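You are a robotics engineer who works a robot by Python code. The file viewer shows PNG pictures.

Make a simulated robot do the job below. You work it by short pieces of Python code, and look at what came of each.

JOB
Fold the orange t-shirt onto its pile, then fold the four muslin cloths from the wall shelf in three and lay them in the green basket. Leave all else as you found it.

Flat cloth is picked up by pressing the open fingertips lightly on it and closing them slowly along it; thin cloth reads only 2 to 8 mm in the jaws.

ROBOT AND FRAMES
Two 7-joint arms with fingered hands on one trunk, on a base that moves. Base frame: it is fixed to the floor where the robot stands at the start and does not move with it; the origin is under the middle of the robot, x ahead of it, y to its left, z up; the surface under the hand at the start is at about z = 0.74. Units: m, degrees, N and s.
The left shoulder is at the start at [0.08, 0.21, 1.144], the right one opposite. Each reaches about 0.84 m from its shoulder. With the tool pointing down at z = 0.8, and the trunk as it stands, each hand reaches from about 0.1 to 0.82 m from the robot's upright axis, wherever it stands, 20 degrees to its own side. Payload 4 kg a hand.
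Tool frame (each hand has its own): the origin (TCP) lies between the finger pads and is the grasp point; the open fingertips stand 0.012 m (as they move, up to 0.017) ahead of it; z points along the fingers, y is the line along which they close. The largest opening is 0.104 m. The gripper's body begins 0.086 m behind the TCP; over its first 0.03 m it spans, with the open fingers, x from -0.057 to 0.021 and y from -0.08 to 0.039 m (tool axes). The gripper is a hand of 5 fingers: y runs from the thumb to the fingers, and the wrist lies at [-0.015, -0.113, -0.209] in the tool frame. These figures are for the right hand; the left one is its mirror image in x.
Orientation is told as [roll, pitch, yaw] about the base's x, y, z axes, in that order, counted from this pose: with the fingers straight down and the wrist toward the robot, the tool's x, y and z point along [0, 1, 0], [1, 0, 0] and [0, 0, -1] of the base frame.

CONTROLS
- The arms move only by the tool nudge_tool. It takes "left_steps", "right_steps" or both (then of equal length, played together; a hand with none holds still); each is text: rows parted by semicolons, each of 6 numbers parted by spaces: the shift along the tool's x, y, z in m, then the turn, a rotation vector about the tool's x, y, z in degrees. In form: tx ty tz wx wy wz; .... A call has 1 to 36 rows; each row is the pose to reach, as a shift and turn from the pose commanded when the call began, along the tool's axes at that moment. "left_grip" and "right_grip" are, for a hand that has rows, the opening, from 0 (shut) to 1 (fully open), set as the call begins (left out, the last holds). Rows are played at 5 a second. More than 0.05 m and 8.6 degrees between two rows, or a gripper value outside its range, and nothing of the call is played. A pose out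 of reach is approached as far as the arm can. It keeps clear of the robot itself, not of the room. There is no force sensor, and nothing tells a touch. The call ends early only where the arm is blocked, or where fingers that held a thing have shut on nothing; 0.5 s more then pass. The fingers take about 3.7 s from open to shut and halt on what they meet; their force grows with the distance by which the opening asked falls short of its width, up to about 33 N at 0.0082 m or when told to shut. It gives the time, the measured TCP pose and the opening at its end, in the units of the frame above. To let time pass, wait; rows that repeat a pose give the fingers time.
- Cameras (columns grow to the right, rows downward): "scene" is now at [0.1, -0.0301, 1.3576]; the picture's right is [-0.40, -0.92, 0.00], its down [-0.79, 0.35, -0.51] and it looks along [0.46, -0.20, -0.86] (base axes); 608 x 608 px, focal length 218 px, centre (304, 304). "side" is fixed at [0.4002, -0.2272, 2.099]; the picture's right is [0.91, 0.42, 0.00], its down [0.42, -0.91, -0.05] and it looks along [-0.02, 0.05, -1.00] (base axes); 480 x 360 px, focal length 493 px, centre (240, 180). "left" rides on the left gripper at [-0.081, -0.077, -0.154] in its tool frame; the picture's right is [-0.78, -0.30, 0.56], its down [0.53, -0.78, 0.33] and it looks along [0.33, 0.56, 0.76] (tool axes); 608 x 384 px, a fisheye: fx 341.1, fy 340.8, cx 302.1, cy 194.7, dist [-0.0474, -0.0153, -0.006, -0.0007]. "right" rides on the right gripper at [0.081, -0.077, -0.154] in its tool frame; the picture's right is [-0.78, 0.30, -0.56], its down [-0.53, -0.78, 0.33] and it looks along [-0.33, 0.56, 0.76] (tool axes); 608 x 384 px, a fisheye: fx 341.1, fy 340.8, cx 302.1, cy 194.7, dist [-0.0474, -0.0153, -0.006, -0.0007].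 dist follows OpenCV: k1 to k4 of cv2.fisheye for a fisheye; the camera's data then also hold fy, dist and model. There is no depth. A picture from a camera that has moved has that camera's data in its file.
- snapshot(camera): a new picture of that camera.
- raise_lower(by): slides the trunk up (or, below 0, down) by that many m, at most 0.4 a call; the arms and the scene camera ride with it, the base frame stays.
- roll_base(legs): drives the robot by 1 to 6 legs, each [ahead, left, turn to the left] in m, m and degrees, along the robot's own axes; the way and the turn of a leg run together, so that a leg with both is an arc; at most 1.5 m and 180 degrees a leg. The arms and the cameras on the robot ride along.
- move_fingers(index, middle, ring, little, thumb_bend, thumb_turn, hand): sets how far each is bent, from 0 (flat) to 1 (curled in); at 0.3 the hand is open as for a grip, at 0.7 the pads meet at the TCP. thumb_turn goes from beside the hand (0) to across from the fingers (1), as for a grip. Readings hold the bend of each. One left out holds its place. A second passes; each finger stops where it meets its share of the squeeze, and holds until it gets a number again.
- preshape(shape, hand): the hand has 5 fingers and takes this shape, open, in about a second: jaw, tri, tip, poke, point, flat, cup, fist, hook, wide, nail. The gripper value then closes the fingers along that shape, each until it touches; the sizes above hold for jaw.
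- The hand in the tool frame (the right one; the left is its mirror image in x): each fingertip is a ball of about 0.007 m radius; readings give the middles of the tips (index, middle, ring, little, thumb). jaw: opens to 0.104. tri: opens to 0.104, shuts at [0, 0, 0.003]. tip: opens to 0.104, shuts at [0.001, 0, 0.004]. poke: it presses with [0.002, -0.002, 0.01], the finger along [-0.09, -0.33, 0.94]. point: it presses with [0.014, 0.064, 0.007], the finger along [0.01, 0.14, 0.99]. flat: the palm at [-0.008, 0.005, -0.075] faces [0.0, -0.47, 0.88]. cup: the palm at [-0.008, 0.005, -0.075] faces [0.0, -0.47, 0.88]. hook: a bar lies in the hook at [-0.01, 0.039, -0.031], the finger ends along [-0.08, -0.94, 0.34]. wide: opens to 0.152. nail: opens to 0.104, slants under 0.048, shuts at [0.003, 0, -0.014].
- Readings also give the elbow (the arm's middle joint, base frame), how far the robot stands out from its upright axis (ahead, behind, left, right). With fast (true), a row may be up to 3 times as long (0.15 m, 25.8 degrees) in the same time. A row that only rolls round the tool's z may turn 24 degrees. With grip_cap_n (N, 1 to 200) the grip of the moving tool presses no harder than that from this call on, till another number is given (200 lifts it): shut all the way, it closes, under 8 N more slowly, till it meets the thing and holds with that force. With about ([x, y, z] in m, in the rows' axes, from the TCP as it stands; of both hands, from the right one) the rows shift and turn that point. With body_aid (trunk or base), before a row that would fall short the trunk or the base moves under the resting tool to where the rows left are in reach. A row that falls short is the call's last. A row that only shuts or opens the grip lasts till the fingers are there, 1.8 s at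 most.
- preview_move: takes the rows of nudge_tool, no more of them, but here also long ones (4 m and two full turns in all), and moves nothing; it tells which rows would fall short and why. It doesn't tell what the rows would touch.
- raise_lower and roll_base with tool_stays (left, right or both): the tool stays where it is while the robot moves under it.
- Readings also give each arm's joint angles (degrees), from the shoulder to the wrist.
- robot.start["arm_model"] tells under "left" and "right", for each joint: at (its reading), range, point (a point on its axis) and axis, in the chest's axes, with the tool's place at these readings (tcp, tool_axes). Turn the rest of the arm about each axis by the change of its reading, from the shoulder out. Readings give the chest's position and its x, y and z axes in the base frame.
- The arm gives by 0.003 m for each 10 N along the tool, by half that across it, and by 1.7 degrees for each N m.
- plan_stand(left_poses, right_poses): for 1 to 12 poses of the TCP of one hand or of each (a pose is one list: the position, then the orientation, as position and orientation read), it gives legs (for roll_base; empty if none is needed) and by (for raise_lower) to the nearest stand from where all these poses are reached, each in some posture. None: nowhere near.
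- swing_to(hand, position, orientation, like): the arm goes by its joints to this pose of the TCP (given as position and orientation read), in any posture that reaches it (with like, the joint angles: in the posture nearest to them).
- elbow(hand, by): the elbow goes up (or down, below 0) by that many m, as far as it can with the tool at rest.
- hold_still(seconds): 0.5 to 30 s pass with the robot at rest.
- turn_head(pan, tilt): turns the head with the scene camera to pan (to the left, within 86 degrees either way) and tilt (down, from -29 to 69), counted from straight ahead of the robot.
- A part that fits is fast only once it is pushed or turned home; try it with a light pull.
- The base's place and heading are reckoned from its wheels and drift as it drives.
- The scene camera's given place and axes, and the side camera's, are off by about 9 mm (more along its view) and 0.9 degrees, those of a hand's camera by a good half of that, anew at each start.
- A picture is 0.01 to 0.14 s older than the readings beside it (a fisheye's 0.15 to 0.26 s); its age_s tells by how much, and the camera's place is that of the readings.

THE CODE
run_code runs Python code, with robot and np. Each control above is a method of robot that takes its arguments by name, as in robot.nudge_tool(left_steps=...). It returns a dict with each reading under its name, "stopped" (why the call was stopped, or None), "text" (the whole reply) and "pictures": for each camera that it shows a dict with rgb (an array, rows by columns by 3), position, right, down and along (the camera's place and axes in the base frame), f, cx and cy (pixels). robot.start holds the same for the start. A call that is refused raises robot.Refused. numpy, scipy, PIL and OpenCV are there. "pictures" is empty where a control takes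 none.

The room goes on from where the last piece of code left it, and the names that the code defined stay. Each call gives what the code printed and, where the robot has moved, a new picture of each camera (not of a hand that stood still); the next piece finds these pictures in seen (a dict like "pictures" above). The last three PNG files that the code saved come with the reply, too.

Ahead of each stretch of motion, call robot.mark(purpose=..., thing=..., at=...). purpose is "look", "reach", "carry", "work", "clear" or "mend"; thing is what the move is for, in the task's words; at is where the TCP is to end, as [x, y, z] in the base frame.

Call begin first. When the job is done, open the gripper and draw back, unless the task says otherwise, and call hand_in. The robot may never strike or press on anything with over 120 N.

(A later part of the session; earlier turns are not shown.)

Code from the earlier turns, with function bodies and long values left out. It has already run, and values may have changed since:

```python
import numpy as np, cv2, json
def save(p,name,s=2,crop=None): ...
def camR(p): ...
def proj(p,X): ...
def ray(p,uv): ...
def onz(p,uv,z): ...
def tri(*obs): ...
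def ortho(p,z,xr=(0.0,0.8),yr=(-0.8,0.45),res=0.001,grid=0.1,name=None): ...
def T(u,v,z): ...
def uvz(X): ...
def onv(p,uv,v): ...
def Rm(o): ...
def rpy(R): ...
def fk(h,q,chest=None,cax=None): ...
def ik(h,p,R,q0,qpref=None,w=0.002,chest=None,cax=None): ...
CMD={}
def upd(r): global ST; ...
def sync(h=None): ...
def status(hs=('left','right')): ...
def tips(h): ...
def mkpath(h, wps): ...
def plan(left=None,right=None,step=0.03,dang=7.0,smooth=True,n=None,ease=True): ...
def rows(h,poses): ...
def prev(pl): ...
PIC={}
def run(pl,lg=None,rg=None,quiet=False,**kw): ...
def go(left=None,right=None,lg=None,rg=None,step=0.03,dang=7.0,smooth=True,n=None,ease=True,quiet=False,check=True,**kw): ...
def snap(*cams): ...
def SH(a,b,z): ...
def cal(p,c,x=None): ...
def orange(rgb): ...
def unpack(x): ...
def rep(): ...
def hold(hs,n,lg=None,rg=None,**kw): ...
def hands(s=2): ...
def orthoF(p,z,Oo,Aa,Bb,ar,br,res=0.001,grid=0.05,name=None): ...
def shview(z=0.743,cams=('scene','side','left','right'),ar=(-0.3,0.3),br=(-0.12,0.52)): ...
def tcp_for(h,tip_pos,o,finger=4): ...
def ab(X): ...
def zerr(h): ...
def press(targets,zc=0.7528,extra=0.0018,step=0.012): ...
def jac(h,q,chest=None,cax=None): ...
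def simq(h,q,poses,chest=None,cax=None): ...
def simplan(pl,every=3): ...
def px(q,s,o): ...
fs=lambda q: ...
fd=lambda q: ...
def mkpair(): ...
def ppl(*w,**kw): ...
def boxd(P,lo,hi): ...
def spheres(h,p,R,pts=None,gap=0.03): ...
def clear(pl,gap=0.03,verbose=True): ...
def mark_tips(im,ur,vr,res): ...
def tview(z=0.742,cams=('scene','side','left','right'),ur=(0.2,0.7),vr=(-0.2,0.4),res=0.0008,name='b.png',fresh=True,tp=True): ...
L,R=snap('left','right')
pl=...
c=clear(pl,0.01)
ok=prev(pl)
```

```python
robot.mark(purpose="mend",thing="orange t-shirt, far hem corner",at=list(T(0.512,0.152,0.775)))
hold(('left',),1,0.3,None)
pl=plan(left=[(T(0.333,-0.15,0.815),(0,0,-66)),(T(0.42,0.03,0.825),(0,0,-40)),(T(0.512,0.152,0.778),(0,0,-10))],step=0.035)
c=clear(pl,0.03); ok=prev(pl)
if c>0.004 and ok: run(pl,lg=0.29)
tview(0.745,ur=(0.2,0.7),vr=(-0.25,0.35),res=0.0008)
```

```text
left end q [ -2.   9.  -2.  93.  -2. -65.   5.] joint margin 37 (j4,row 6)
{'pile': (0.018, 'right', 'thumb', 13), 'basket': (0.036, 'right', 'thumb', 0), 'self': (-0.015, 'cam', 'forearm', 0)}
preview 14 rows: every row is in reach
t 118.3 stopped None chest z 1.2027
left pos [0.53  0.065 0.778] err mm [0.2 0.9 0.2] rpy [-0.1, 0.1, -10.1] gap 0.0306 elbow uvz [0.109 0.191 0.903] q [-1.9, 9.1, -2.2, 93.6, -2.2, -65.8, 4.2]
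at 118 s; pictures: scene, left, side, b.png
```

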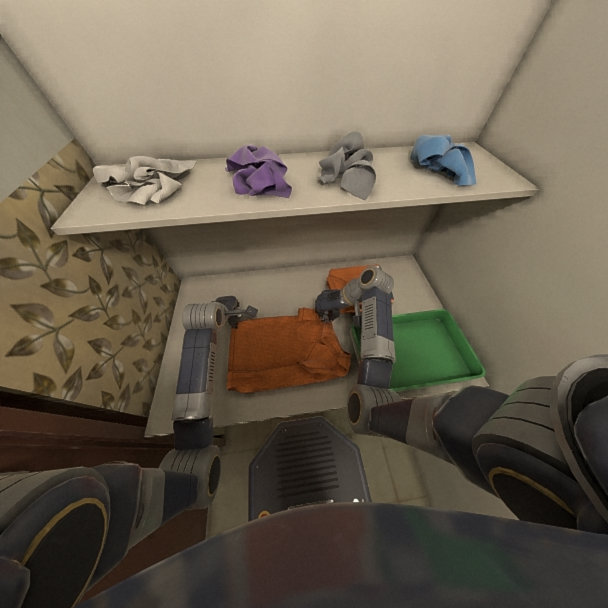

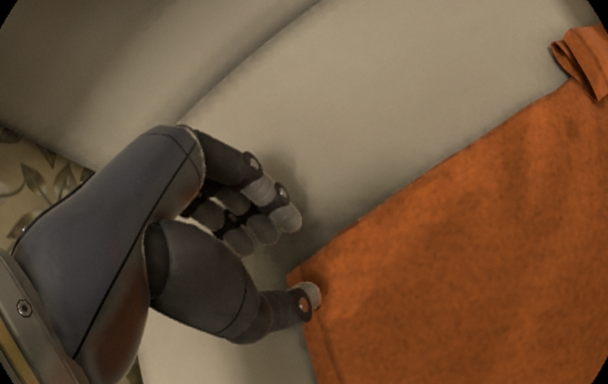

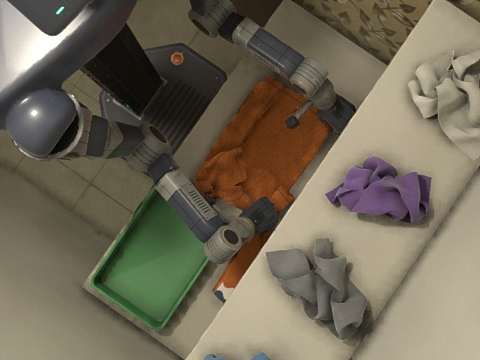

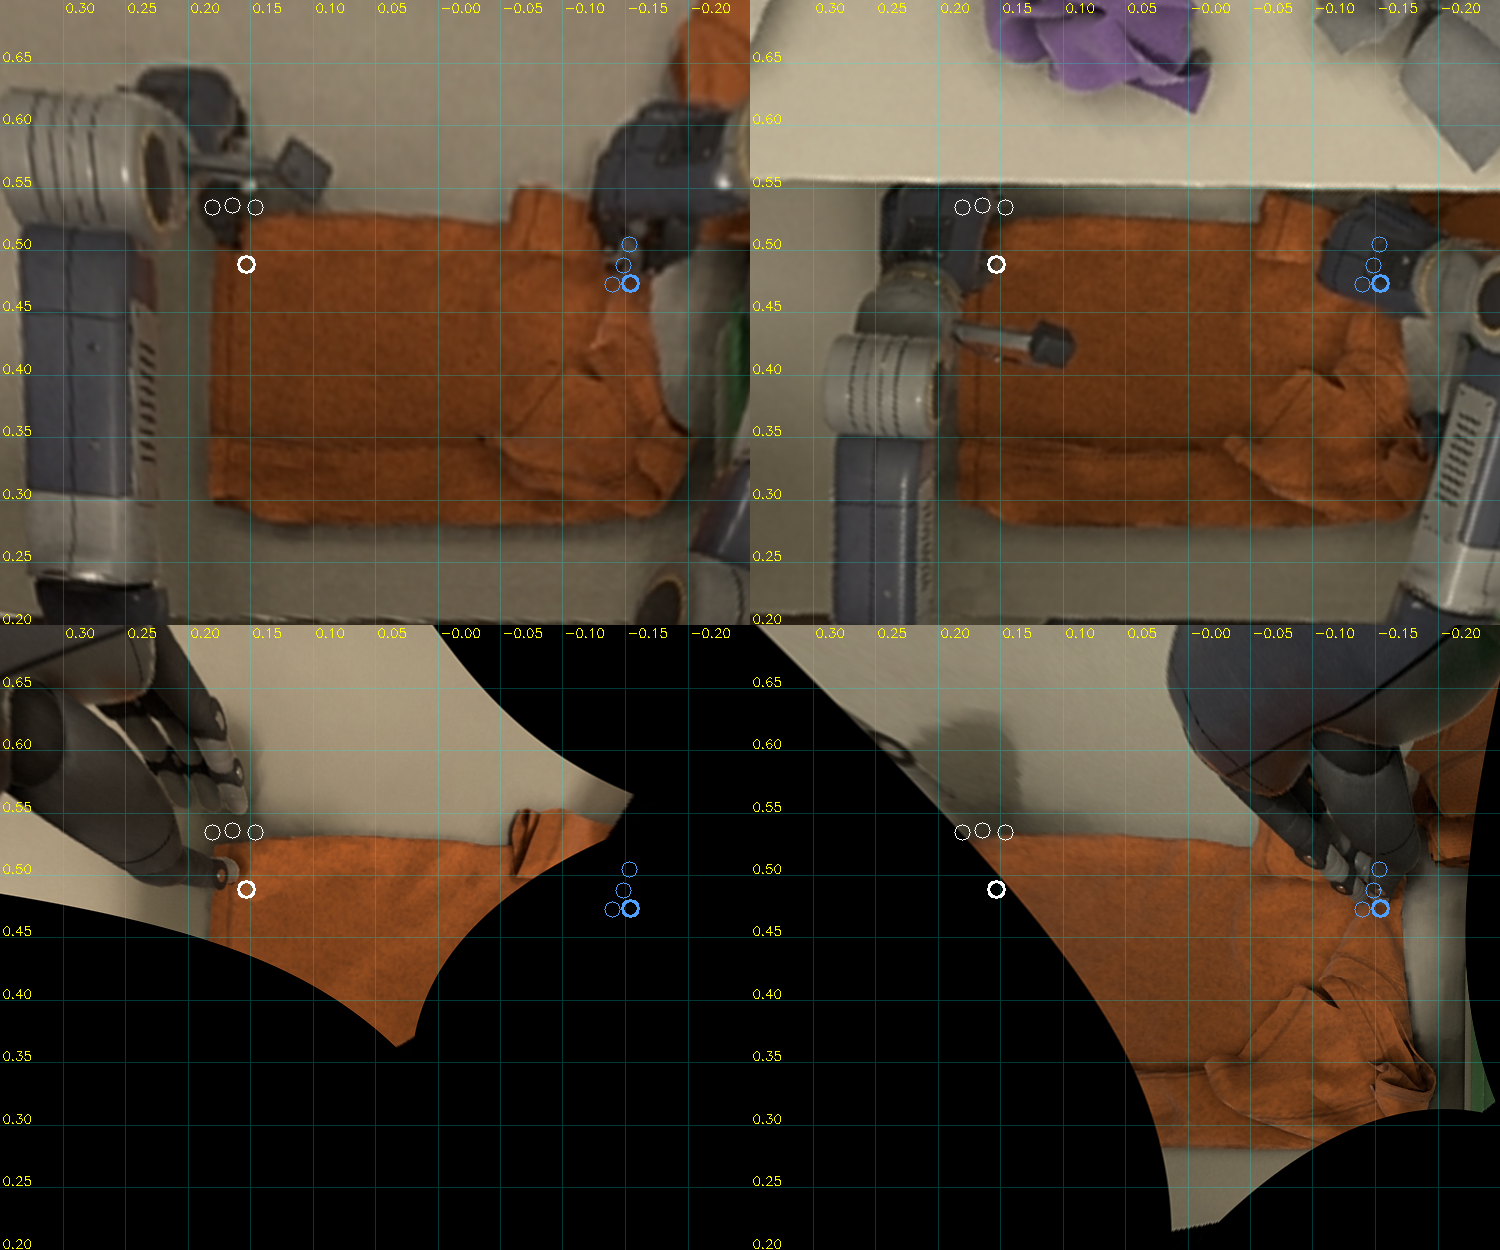

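```python
robot.mark(purpose="mend",thing="orange t-shirt, pull it straight",at=list(T(0.525,0.275,0.76)))
press({'left':T(0.511,0.146,0)},zc=0.7524); hold(('left',),1,0,None); rep()
go(left=[(T(0.515,0.16,0.762),None),(T(0.525,0.225,0.763),None),(T(0.535,0.278,0.762),None)],right=[(T(0.479,-0.14,0.785),None),(T(0.483,-0.125,0.783),None),(T(0.488,-0.085,0.772),None)],step=0.016)
tview(0.745,ur=(0.2,0.7),vr=(-0.25,0.35),res=0.0008)
```

```text
left cmd z 0.7504 z 0.7516 rpy [0.0, 0.1, -10.3] tipz tool [  3.    3.9   0.7 -11.6   2.1] tip y [ -0.1   0.2  -0.6   1.8 -12.9] bottom [0.7416, 0.7407, 0.7439, 0.7562, 0.7425] gap 0.0
   right cmd z 0.7680 z 0.7681 rpy [-0.2, -0.1, 60.0] tipz tool [  4.3   3.3   1.6 -12.3   2.1] tip y [  1.5  -1.3  -0.4   2.2 -11.7] bottom [0.7568, 0.7578, 0.7596, 0.7736, 0.759] gap 0.0
preview 10 rows: every row is in reach
!!! STOP/short time_s: 123.6
left_position: [0.544, 0.1009, 0.7632]
left_orientation: [0.0, 0.1, -10.3]
left_finger_gap: 0.0
left_shape: jaw
left_bend: [0.71, 0.72, 0.72, 0.72, 0.65, 1.0]
left_fingertips: [[-0.0057, 0.0008, 0.0042], [0.0108, -0.0014, 0.0041], [0.0273, -0.0016, -0.0005], [0.0422, 0.0018, -0.0116], [0.0003, -0.0113, 0.002]]
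left_joint angles: [2.5, 9.6, 0.7, 90.1, 2.2, -62.8, -3.9]
left_elbow: [0.1431, 0.171, 0.903]
right_position: [0.4515, -0.2138, 0.785]
right_orientation: [-0.2, -0.1, 60.0]
right_finger_gap: 0.0
right_shape: jaw
right_bend: [0.71, 0.72, 0.71, 0.72, 0.66, 1.0]
right_fingerti
t 123.6 stopped stopped in row 6 (left hand): the arm was blocked; the commanded pose is now the measured one chest z 1.2023
left pos [0.544 0.101 0.763] err mm [-30.2 -83.    1.2] rpy [0.0, 0.1, -10.3] gap 0.0 elbow uvz [0.112 0.193 0.903] q [2.5, 9.6, 0.7, 90.1, 2.2, -62.8, -3.9]
right pos [ 0.452 -0.214  0.785] err mm [-15.2 -47.8  13. ] rpy [-0.2, -0.1, 60.0] gap 0.0 elbow uvz [ 0.172 -0.164  0.924] q [-28.3, 24.7, 43.0, 82.0, 20.3, -94.8, -80.1]
at 124 s; pictures: scene, right, left, side, b.png
```

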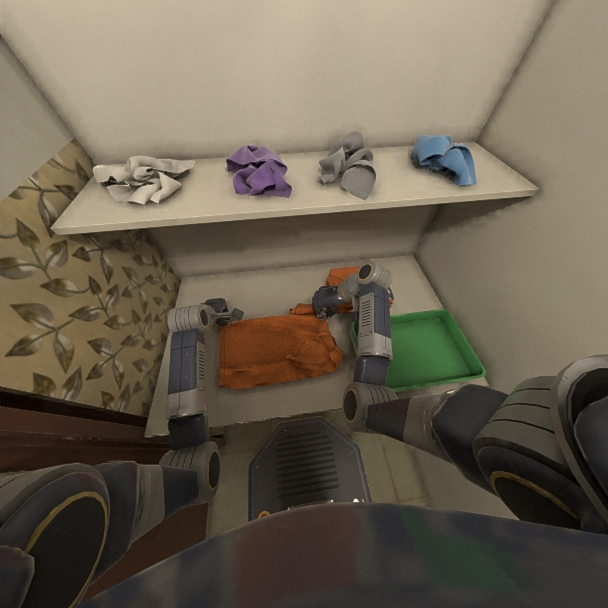

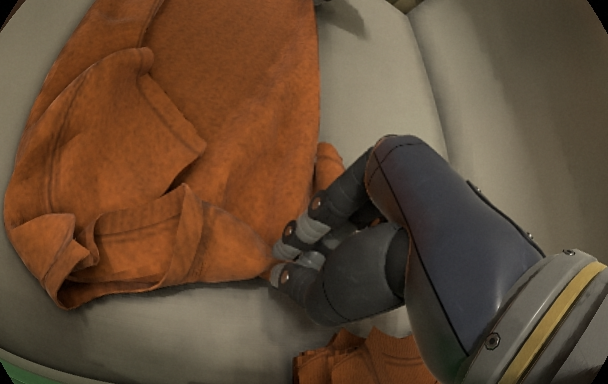

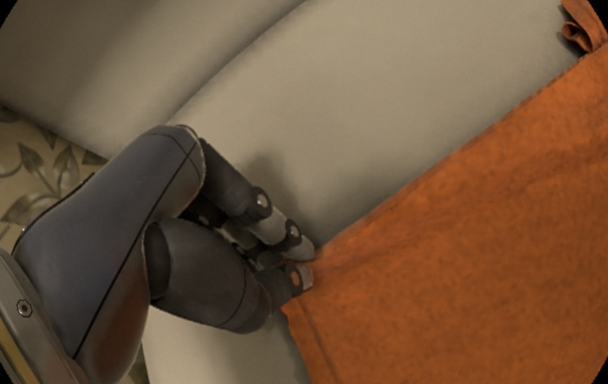

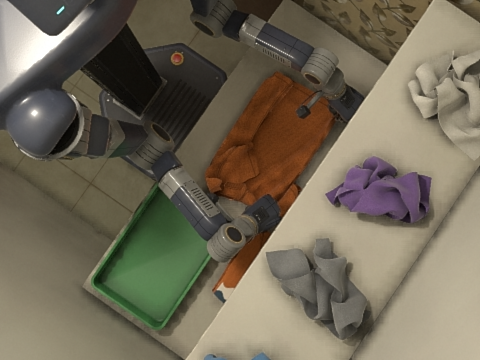

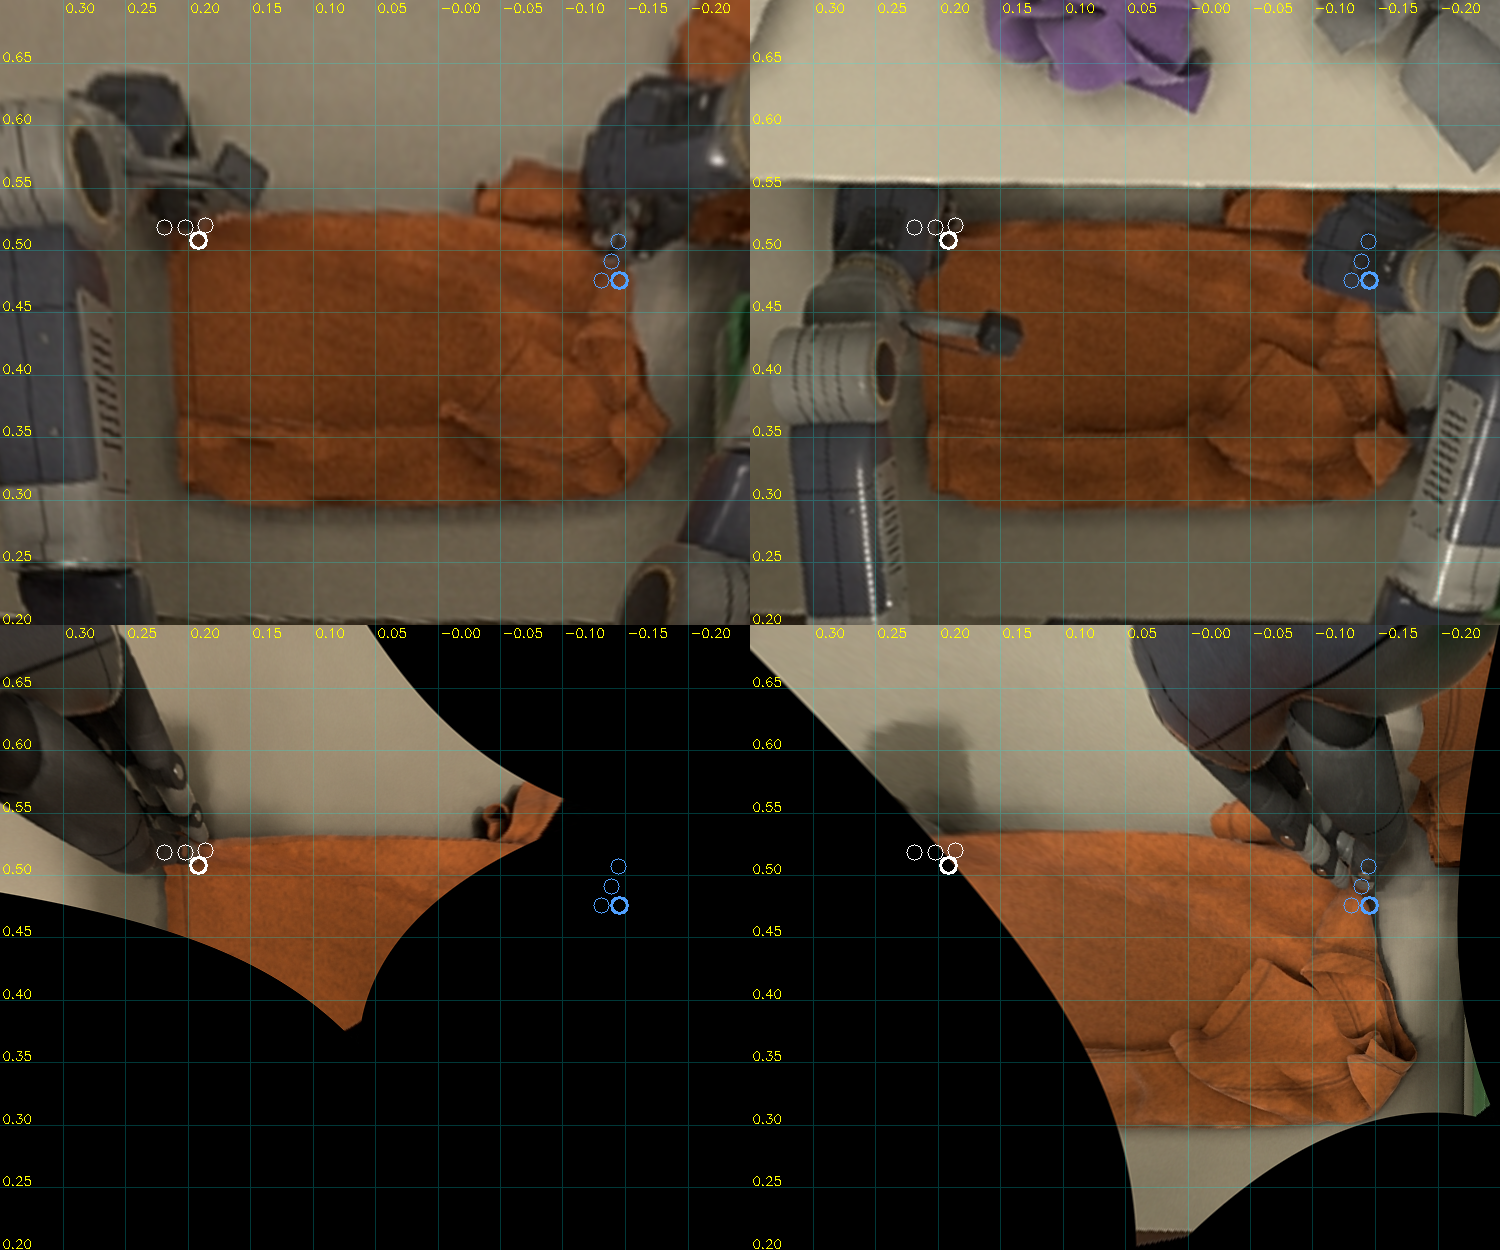

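```python
print(uvz(CMD['left'][0]),uvz(CMD['right'][0]))
robot.mark(purpose="mend",thing="orange t-shirt, slide it left",at=list(T(0.54,0.28,0.762)))
go(left=[(T(0.54,0.28,0.762),None)],right=[(T(0.50,-0.04,0.768),None)],step=0.016)
hold(('right',),1,None,0.36)
go(right=[(T(0.50,-0.05,0.80),None),(T(0.46,-0.10,0.82),(0,0,70))],step=0.025)
tview(0.747,ur=(0.25,0.7),vr=(-0.2,0.35),res=0.0007); save(PIC['right'],'a.png',2.5)
```

```text
[0.519 0.191 0.763] [ 0.481 -0.135  0.785]
preview 8 rows: every row is in reach
t 126.2 stopped None chest z 1.2023
left pos [0.58  0.185 0.762] err mm [ 0.2 -0.   0. ] rpy [0.0, 0.1, -10.2] gap 0.0 elbow uvz [0.146 0.202 0.909] q [12.4, 16.4, 6.1, 82.1, 10.8, -63.5, -20.9]
right pos [ 0.486 -0.123  0.767] err mm [-0.   0.9 -0.5] rpy [-0.2, -0.1, 60.0] gap 0.0 elbow uvz [ 0.175 -0.144  0.93 ] q [-36.5, 27.9, 38.3, 73.2, 17.9, -82.3, -70.8]
preview 5 rows: every row is in reach
t 129.2 stopped None chest z 1.2025
right pos [ 0.436 -0.176  0.82 ] err mm [-0.7  0.1 -0.5] rpy [0.0, -0.2, 69.8] gap 0.0371 elbow uvz [ 0.175 -0.158  0.926] q [-31.0, 26.0, 39.5, 86.5, 21.5, -103.0, -80.1]
at 129 s; pictures: scene, right, left, side, b.png, a.png
```

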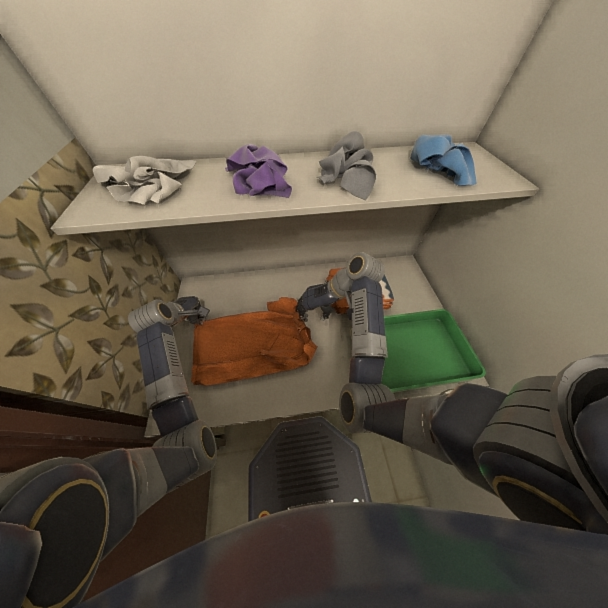

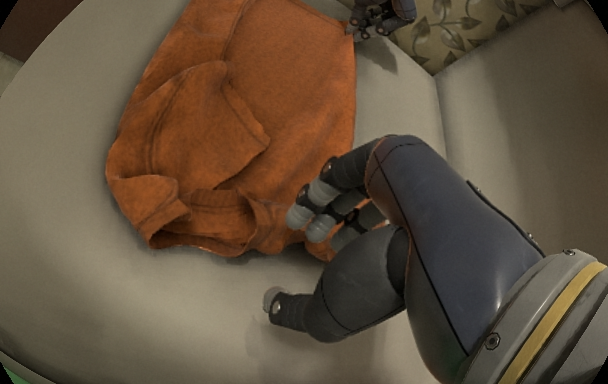

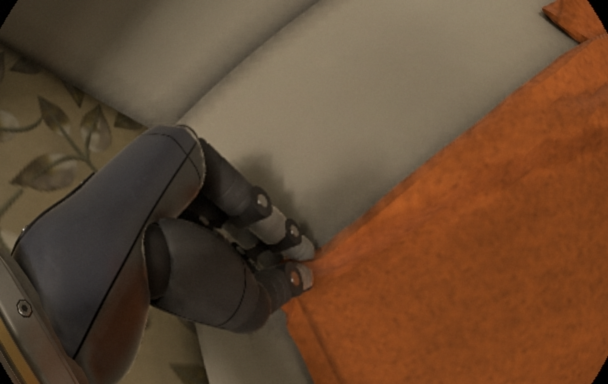

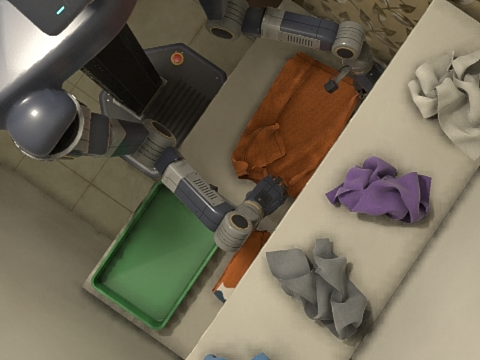

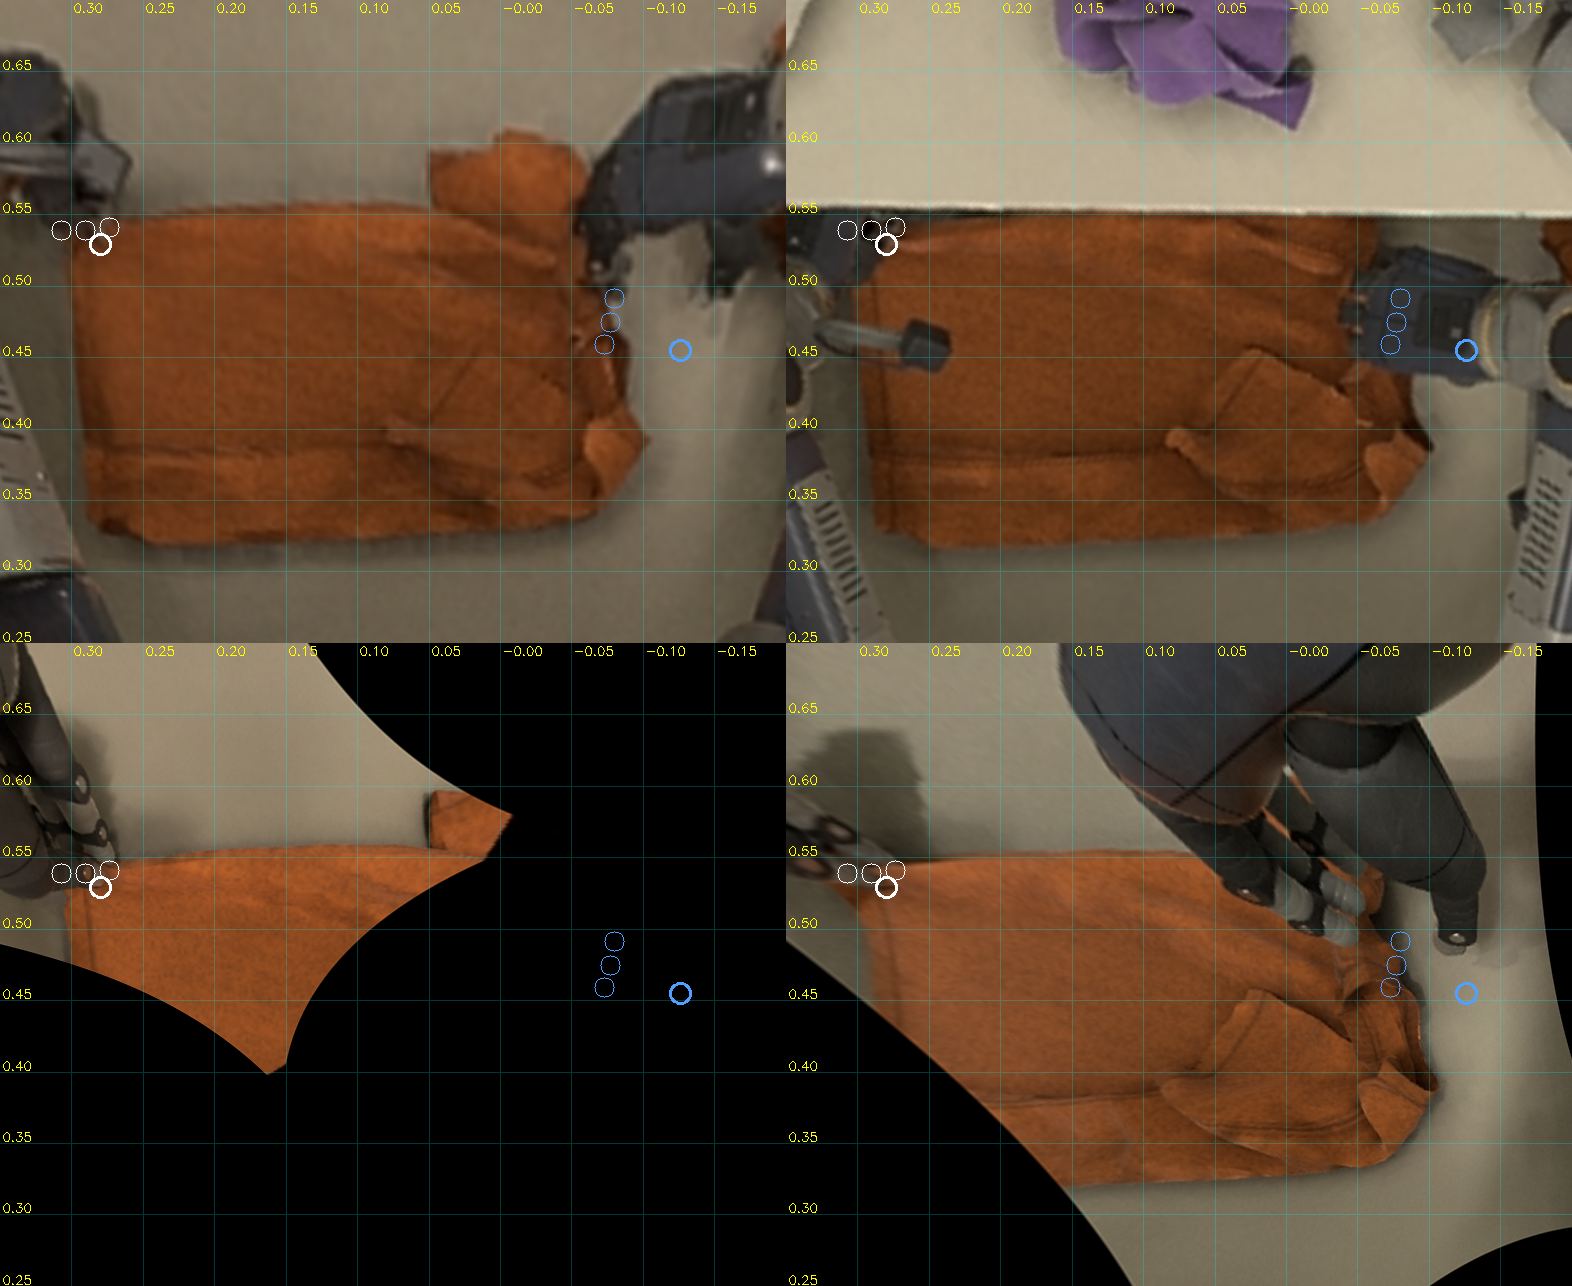

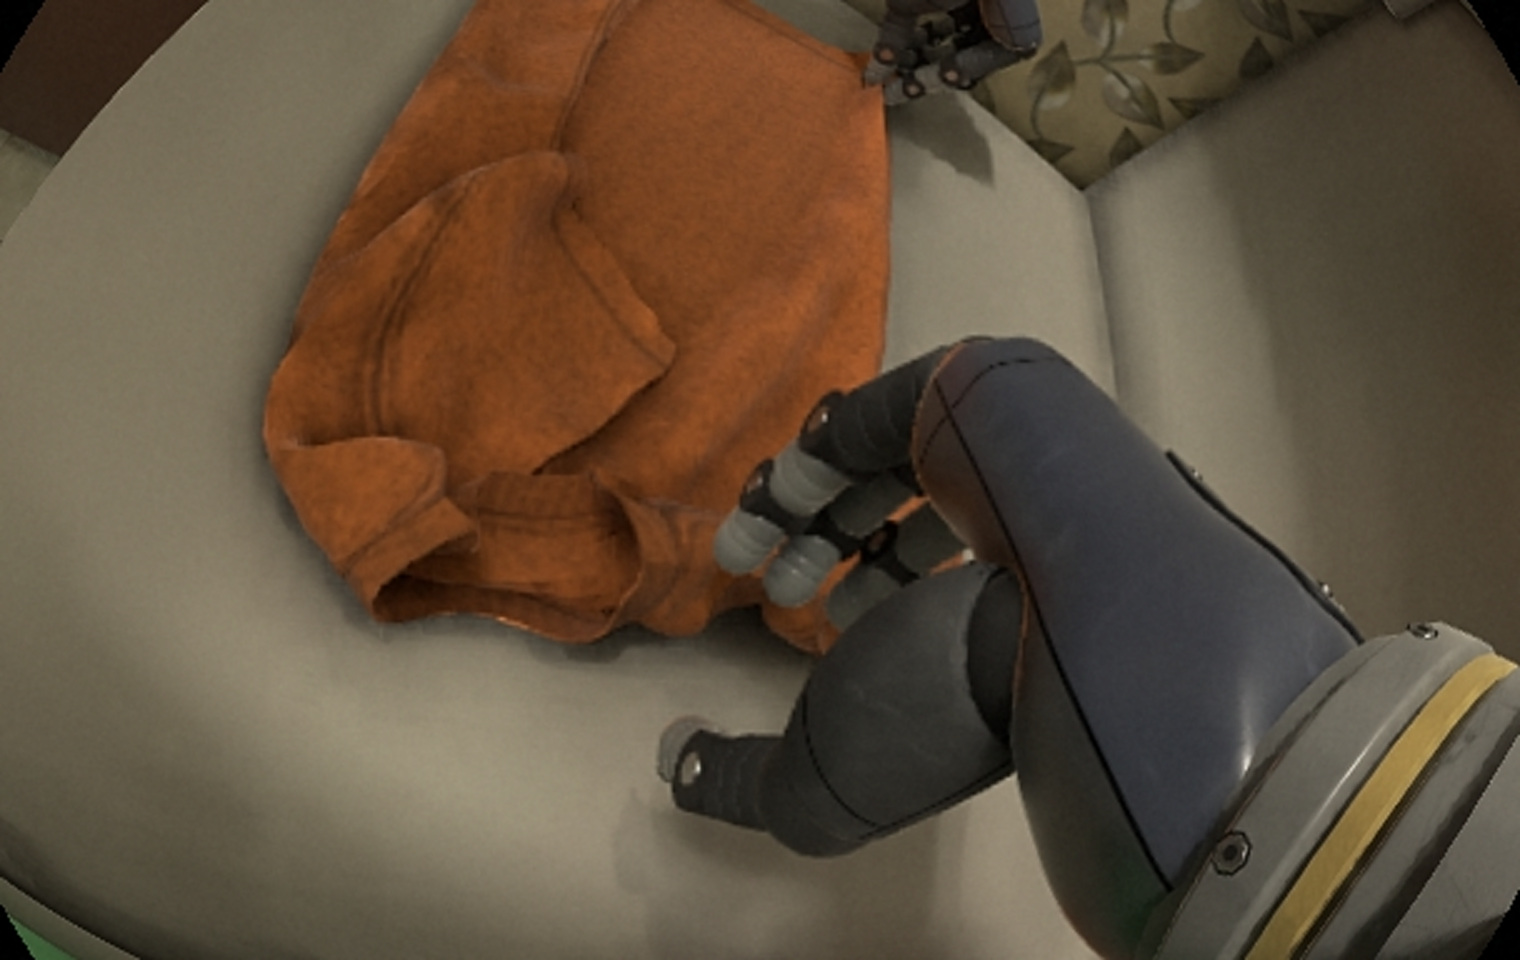

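```python
robot.mark(purpose="mend",thing="orange t-shirt, turn the collar out flat",at=list(T(0.41,-0.16,0.765)))
o=(0,14,76)
def mf(u,v,zb): return tcp_for('right',T(u,v,zb+0.007),o,1)
pl=plan(right=[(mf(0.422,-0.02,0.785),o),(mf(0.422,-0.018,0.7495),o)],step=0.025)
if clear(pl,0.04)>0.005 and prev(pl): run(pl)
save(PIC['right'],'c.png',2)
pl=plan(right=[(mf(0.42,-0.085,0.7495),o),(mf(0.418,-0.135,0.748),o),(mf(0.418,-0.14,0.785),o)],step=0.014,smooth=False)
if clear(pl,0.04)>0.005 and prev(pl): run(pl)
tview(0.747,ur=(0.25,0.7),vr=(-0.2,0.35),res=0.0007); save(PIC['right'],'a.png',2.5)
```

```text
right end q [-44.  20.  31.  85.  11. -95. -70.] joint margin 12 (j6,row 0)
{'Lwall': (0.041, 'left', 'wrist', 5)}
preview 6 rows: every row is in reach
t 130.7 stopped None chest z 1.2025
right pos [ 0.397 -0.108  0.766] err mm [-0.3  0.5 -0.9] rpy [0.2, 14.1, 76.0] gap 0.0371 elbow uvz [ 0.136 -0.162  0.915] q [-43.6, 19.9, 29.6, 84.9, 11.9, -94.7, -69.3]
right end q [ -30.   18.   35.   95.   13. -110.  -86.] joint margin 5 (j6,row 12)
{'Lwall': (0.041, 'left', 'wrist', 12), 'basket': (0.037, 'right', 'thumb', 9)}
preview 13 rows: every row is in reach
t 134.0 stopped None chest z 1.2028
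right pos [ 0.373 -0.228  0.802] err mm [ 0.2  0.1 -0.2] rpy [0.1, 14.1, 76.0] gap 0.0371 elbow uvz [ 0.142 -0.18   0.913] q [-30.3, 18.3, 35.9, 95.3, 13.2, -109.8, -85.6]
at 134 s; pictures: scene, right, side, c.png, b.png, a.png
```

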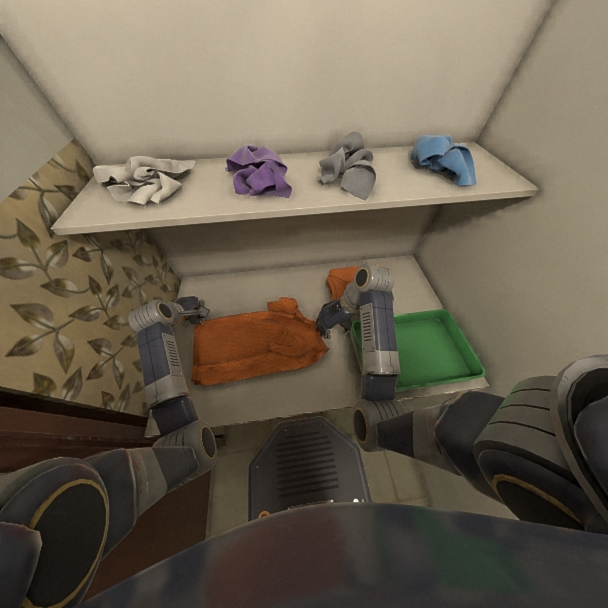

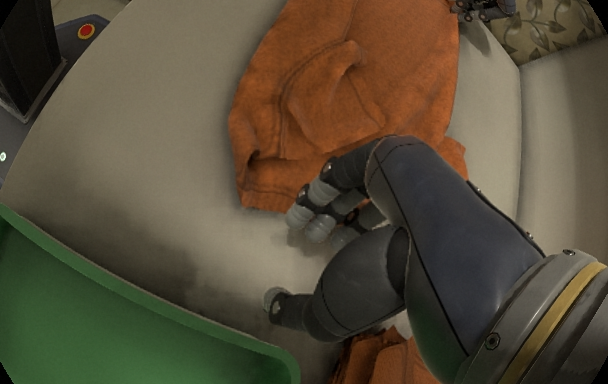

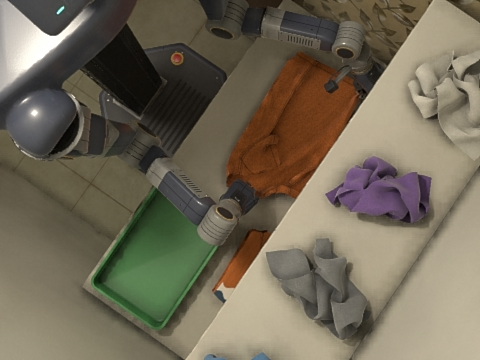

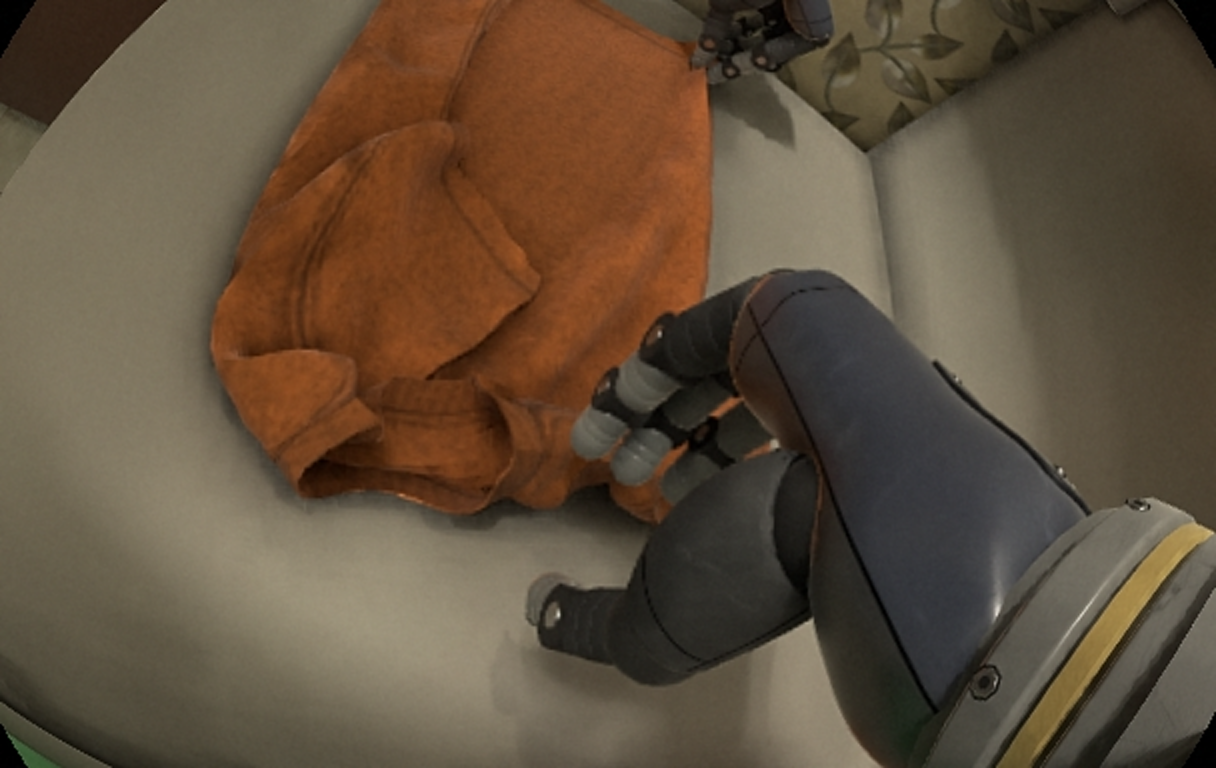

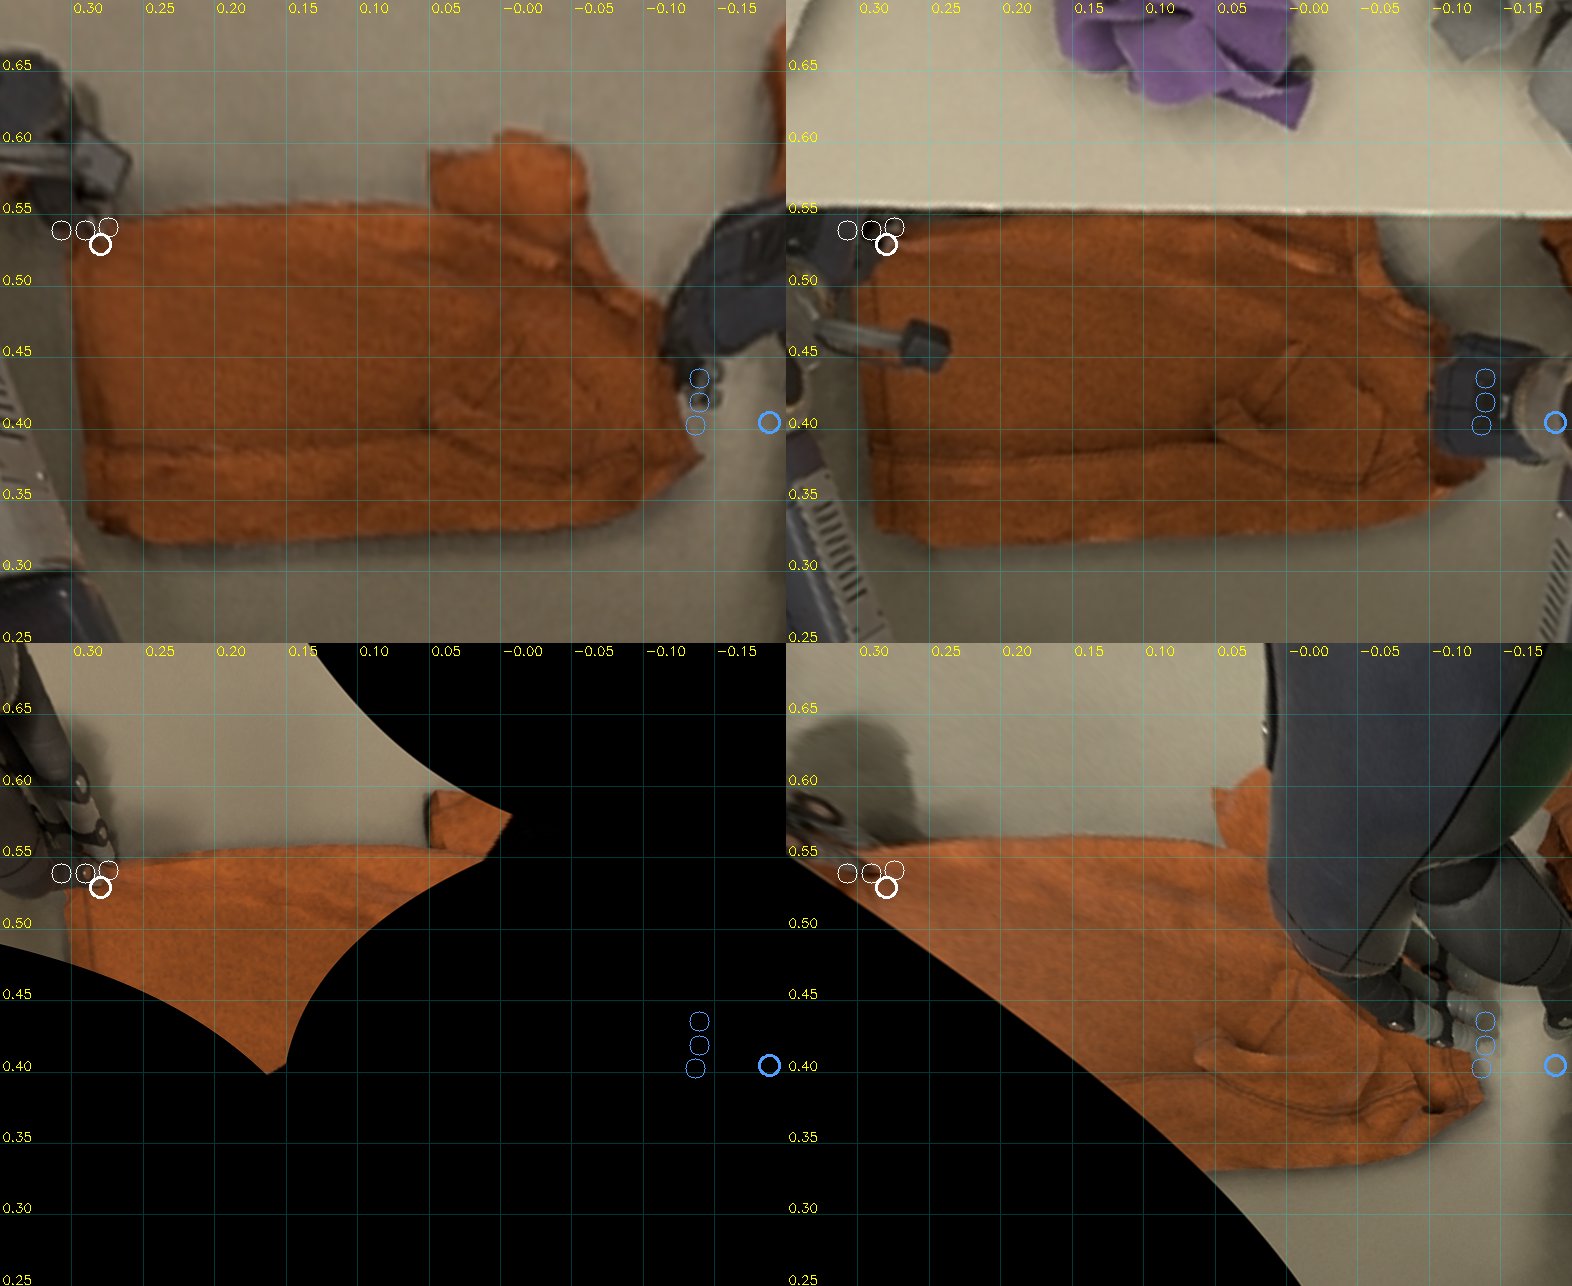

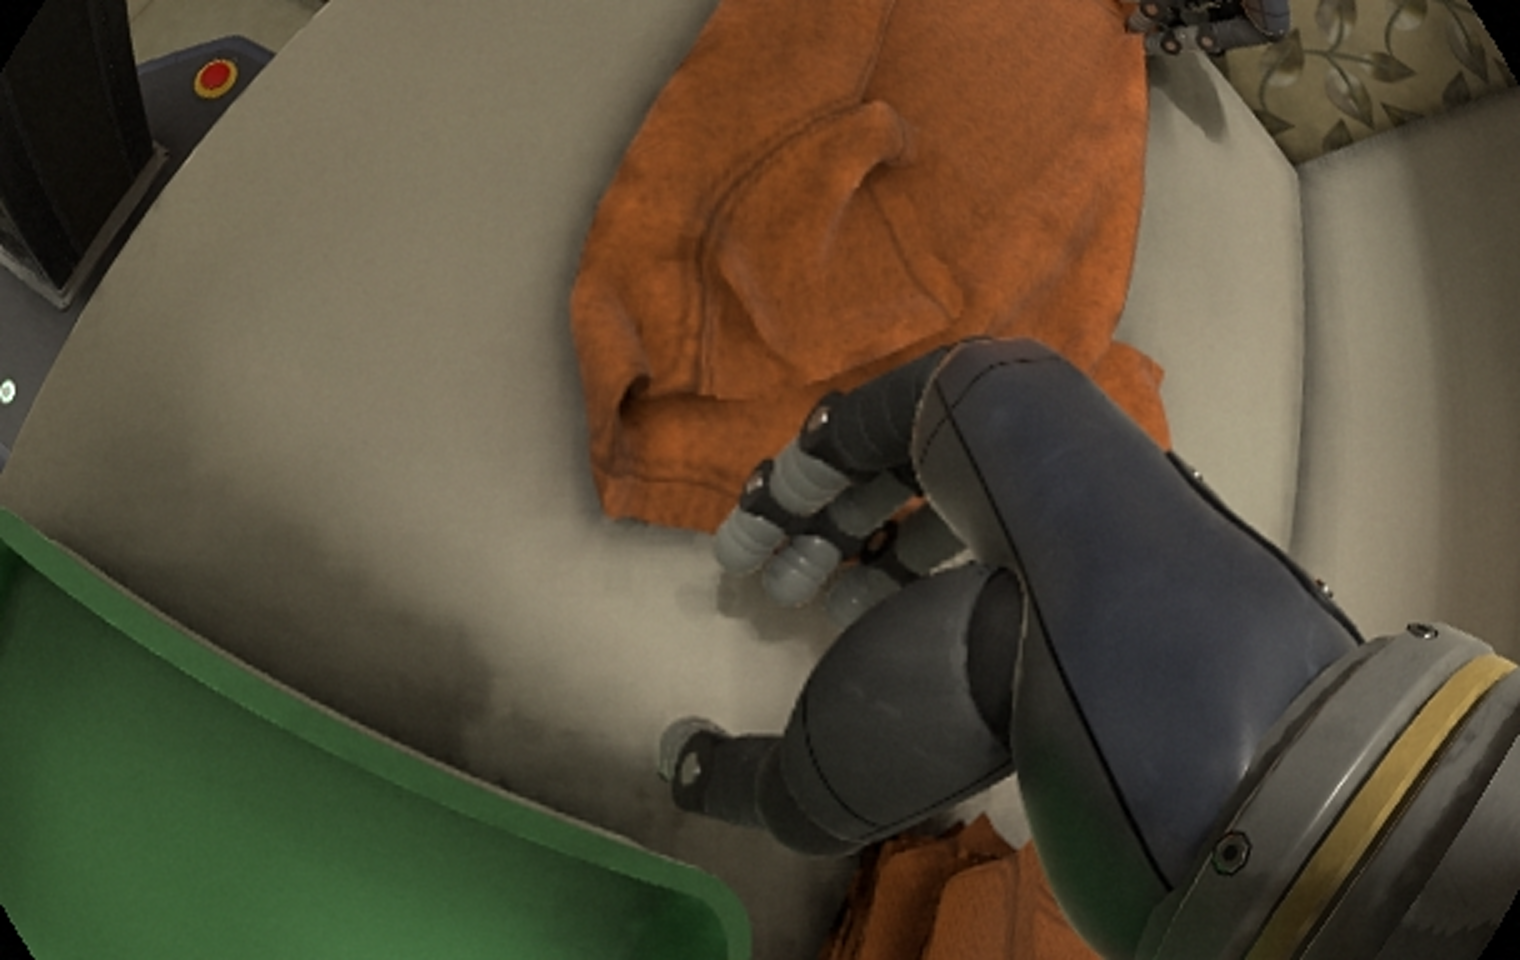

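```python
robot.mark(purpose="reach",thing="orange t-shirt, far sleeve",at=list(T(0.585,-0.015,0.79)))
pl=plan(right=[(T(0.50,-0.07,0.82),(0,4,35)),(T(0.583,-0.015,0.795),(0,0,-6))],step=0.035)
if clear(pl,0.04)>0.005 and prev(pl): run(pl,rg=0.42)
tview(0.75,ur=(0.3,0.7),vr=(-0.2,0.2),res=0.0006); save(PIC['right'],'a.png',2.5)
```

```text
right end q [-50.  37.  41.  67. -29. -60.  10.] joint margin 8 (j6,row 0)
{'Lwall': (0.041, 'left', 'wrist', 13)}
preview 14 rows: every row is in reach
t 137.3 stopped None chest z 1.2025
right pos [ 0.572 -0.112  0.795] err mm [ 0.3  1.  -0.1] rpy [0.0, -0.2, -6.2] gap 0.0418 elbow uvz [ 0.176 -0.091  0.953] q [-50.7, 36.7, 41.8, 67.9, -29.6, -59.5, 9.9]
at 137 s; pictures: scene, right, side, b.png, a.png
```

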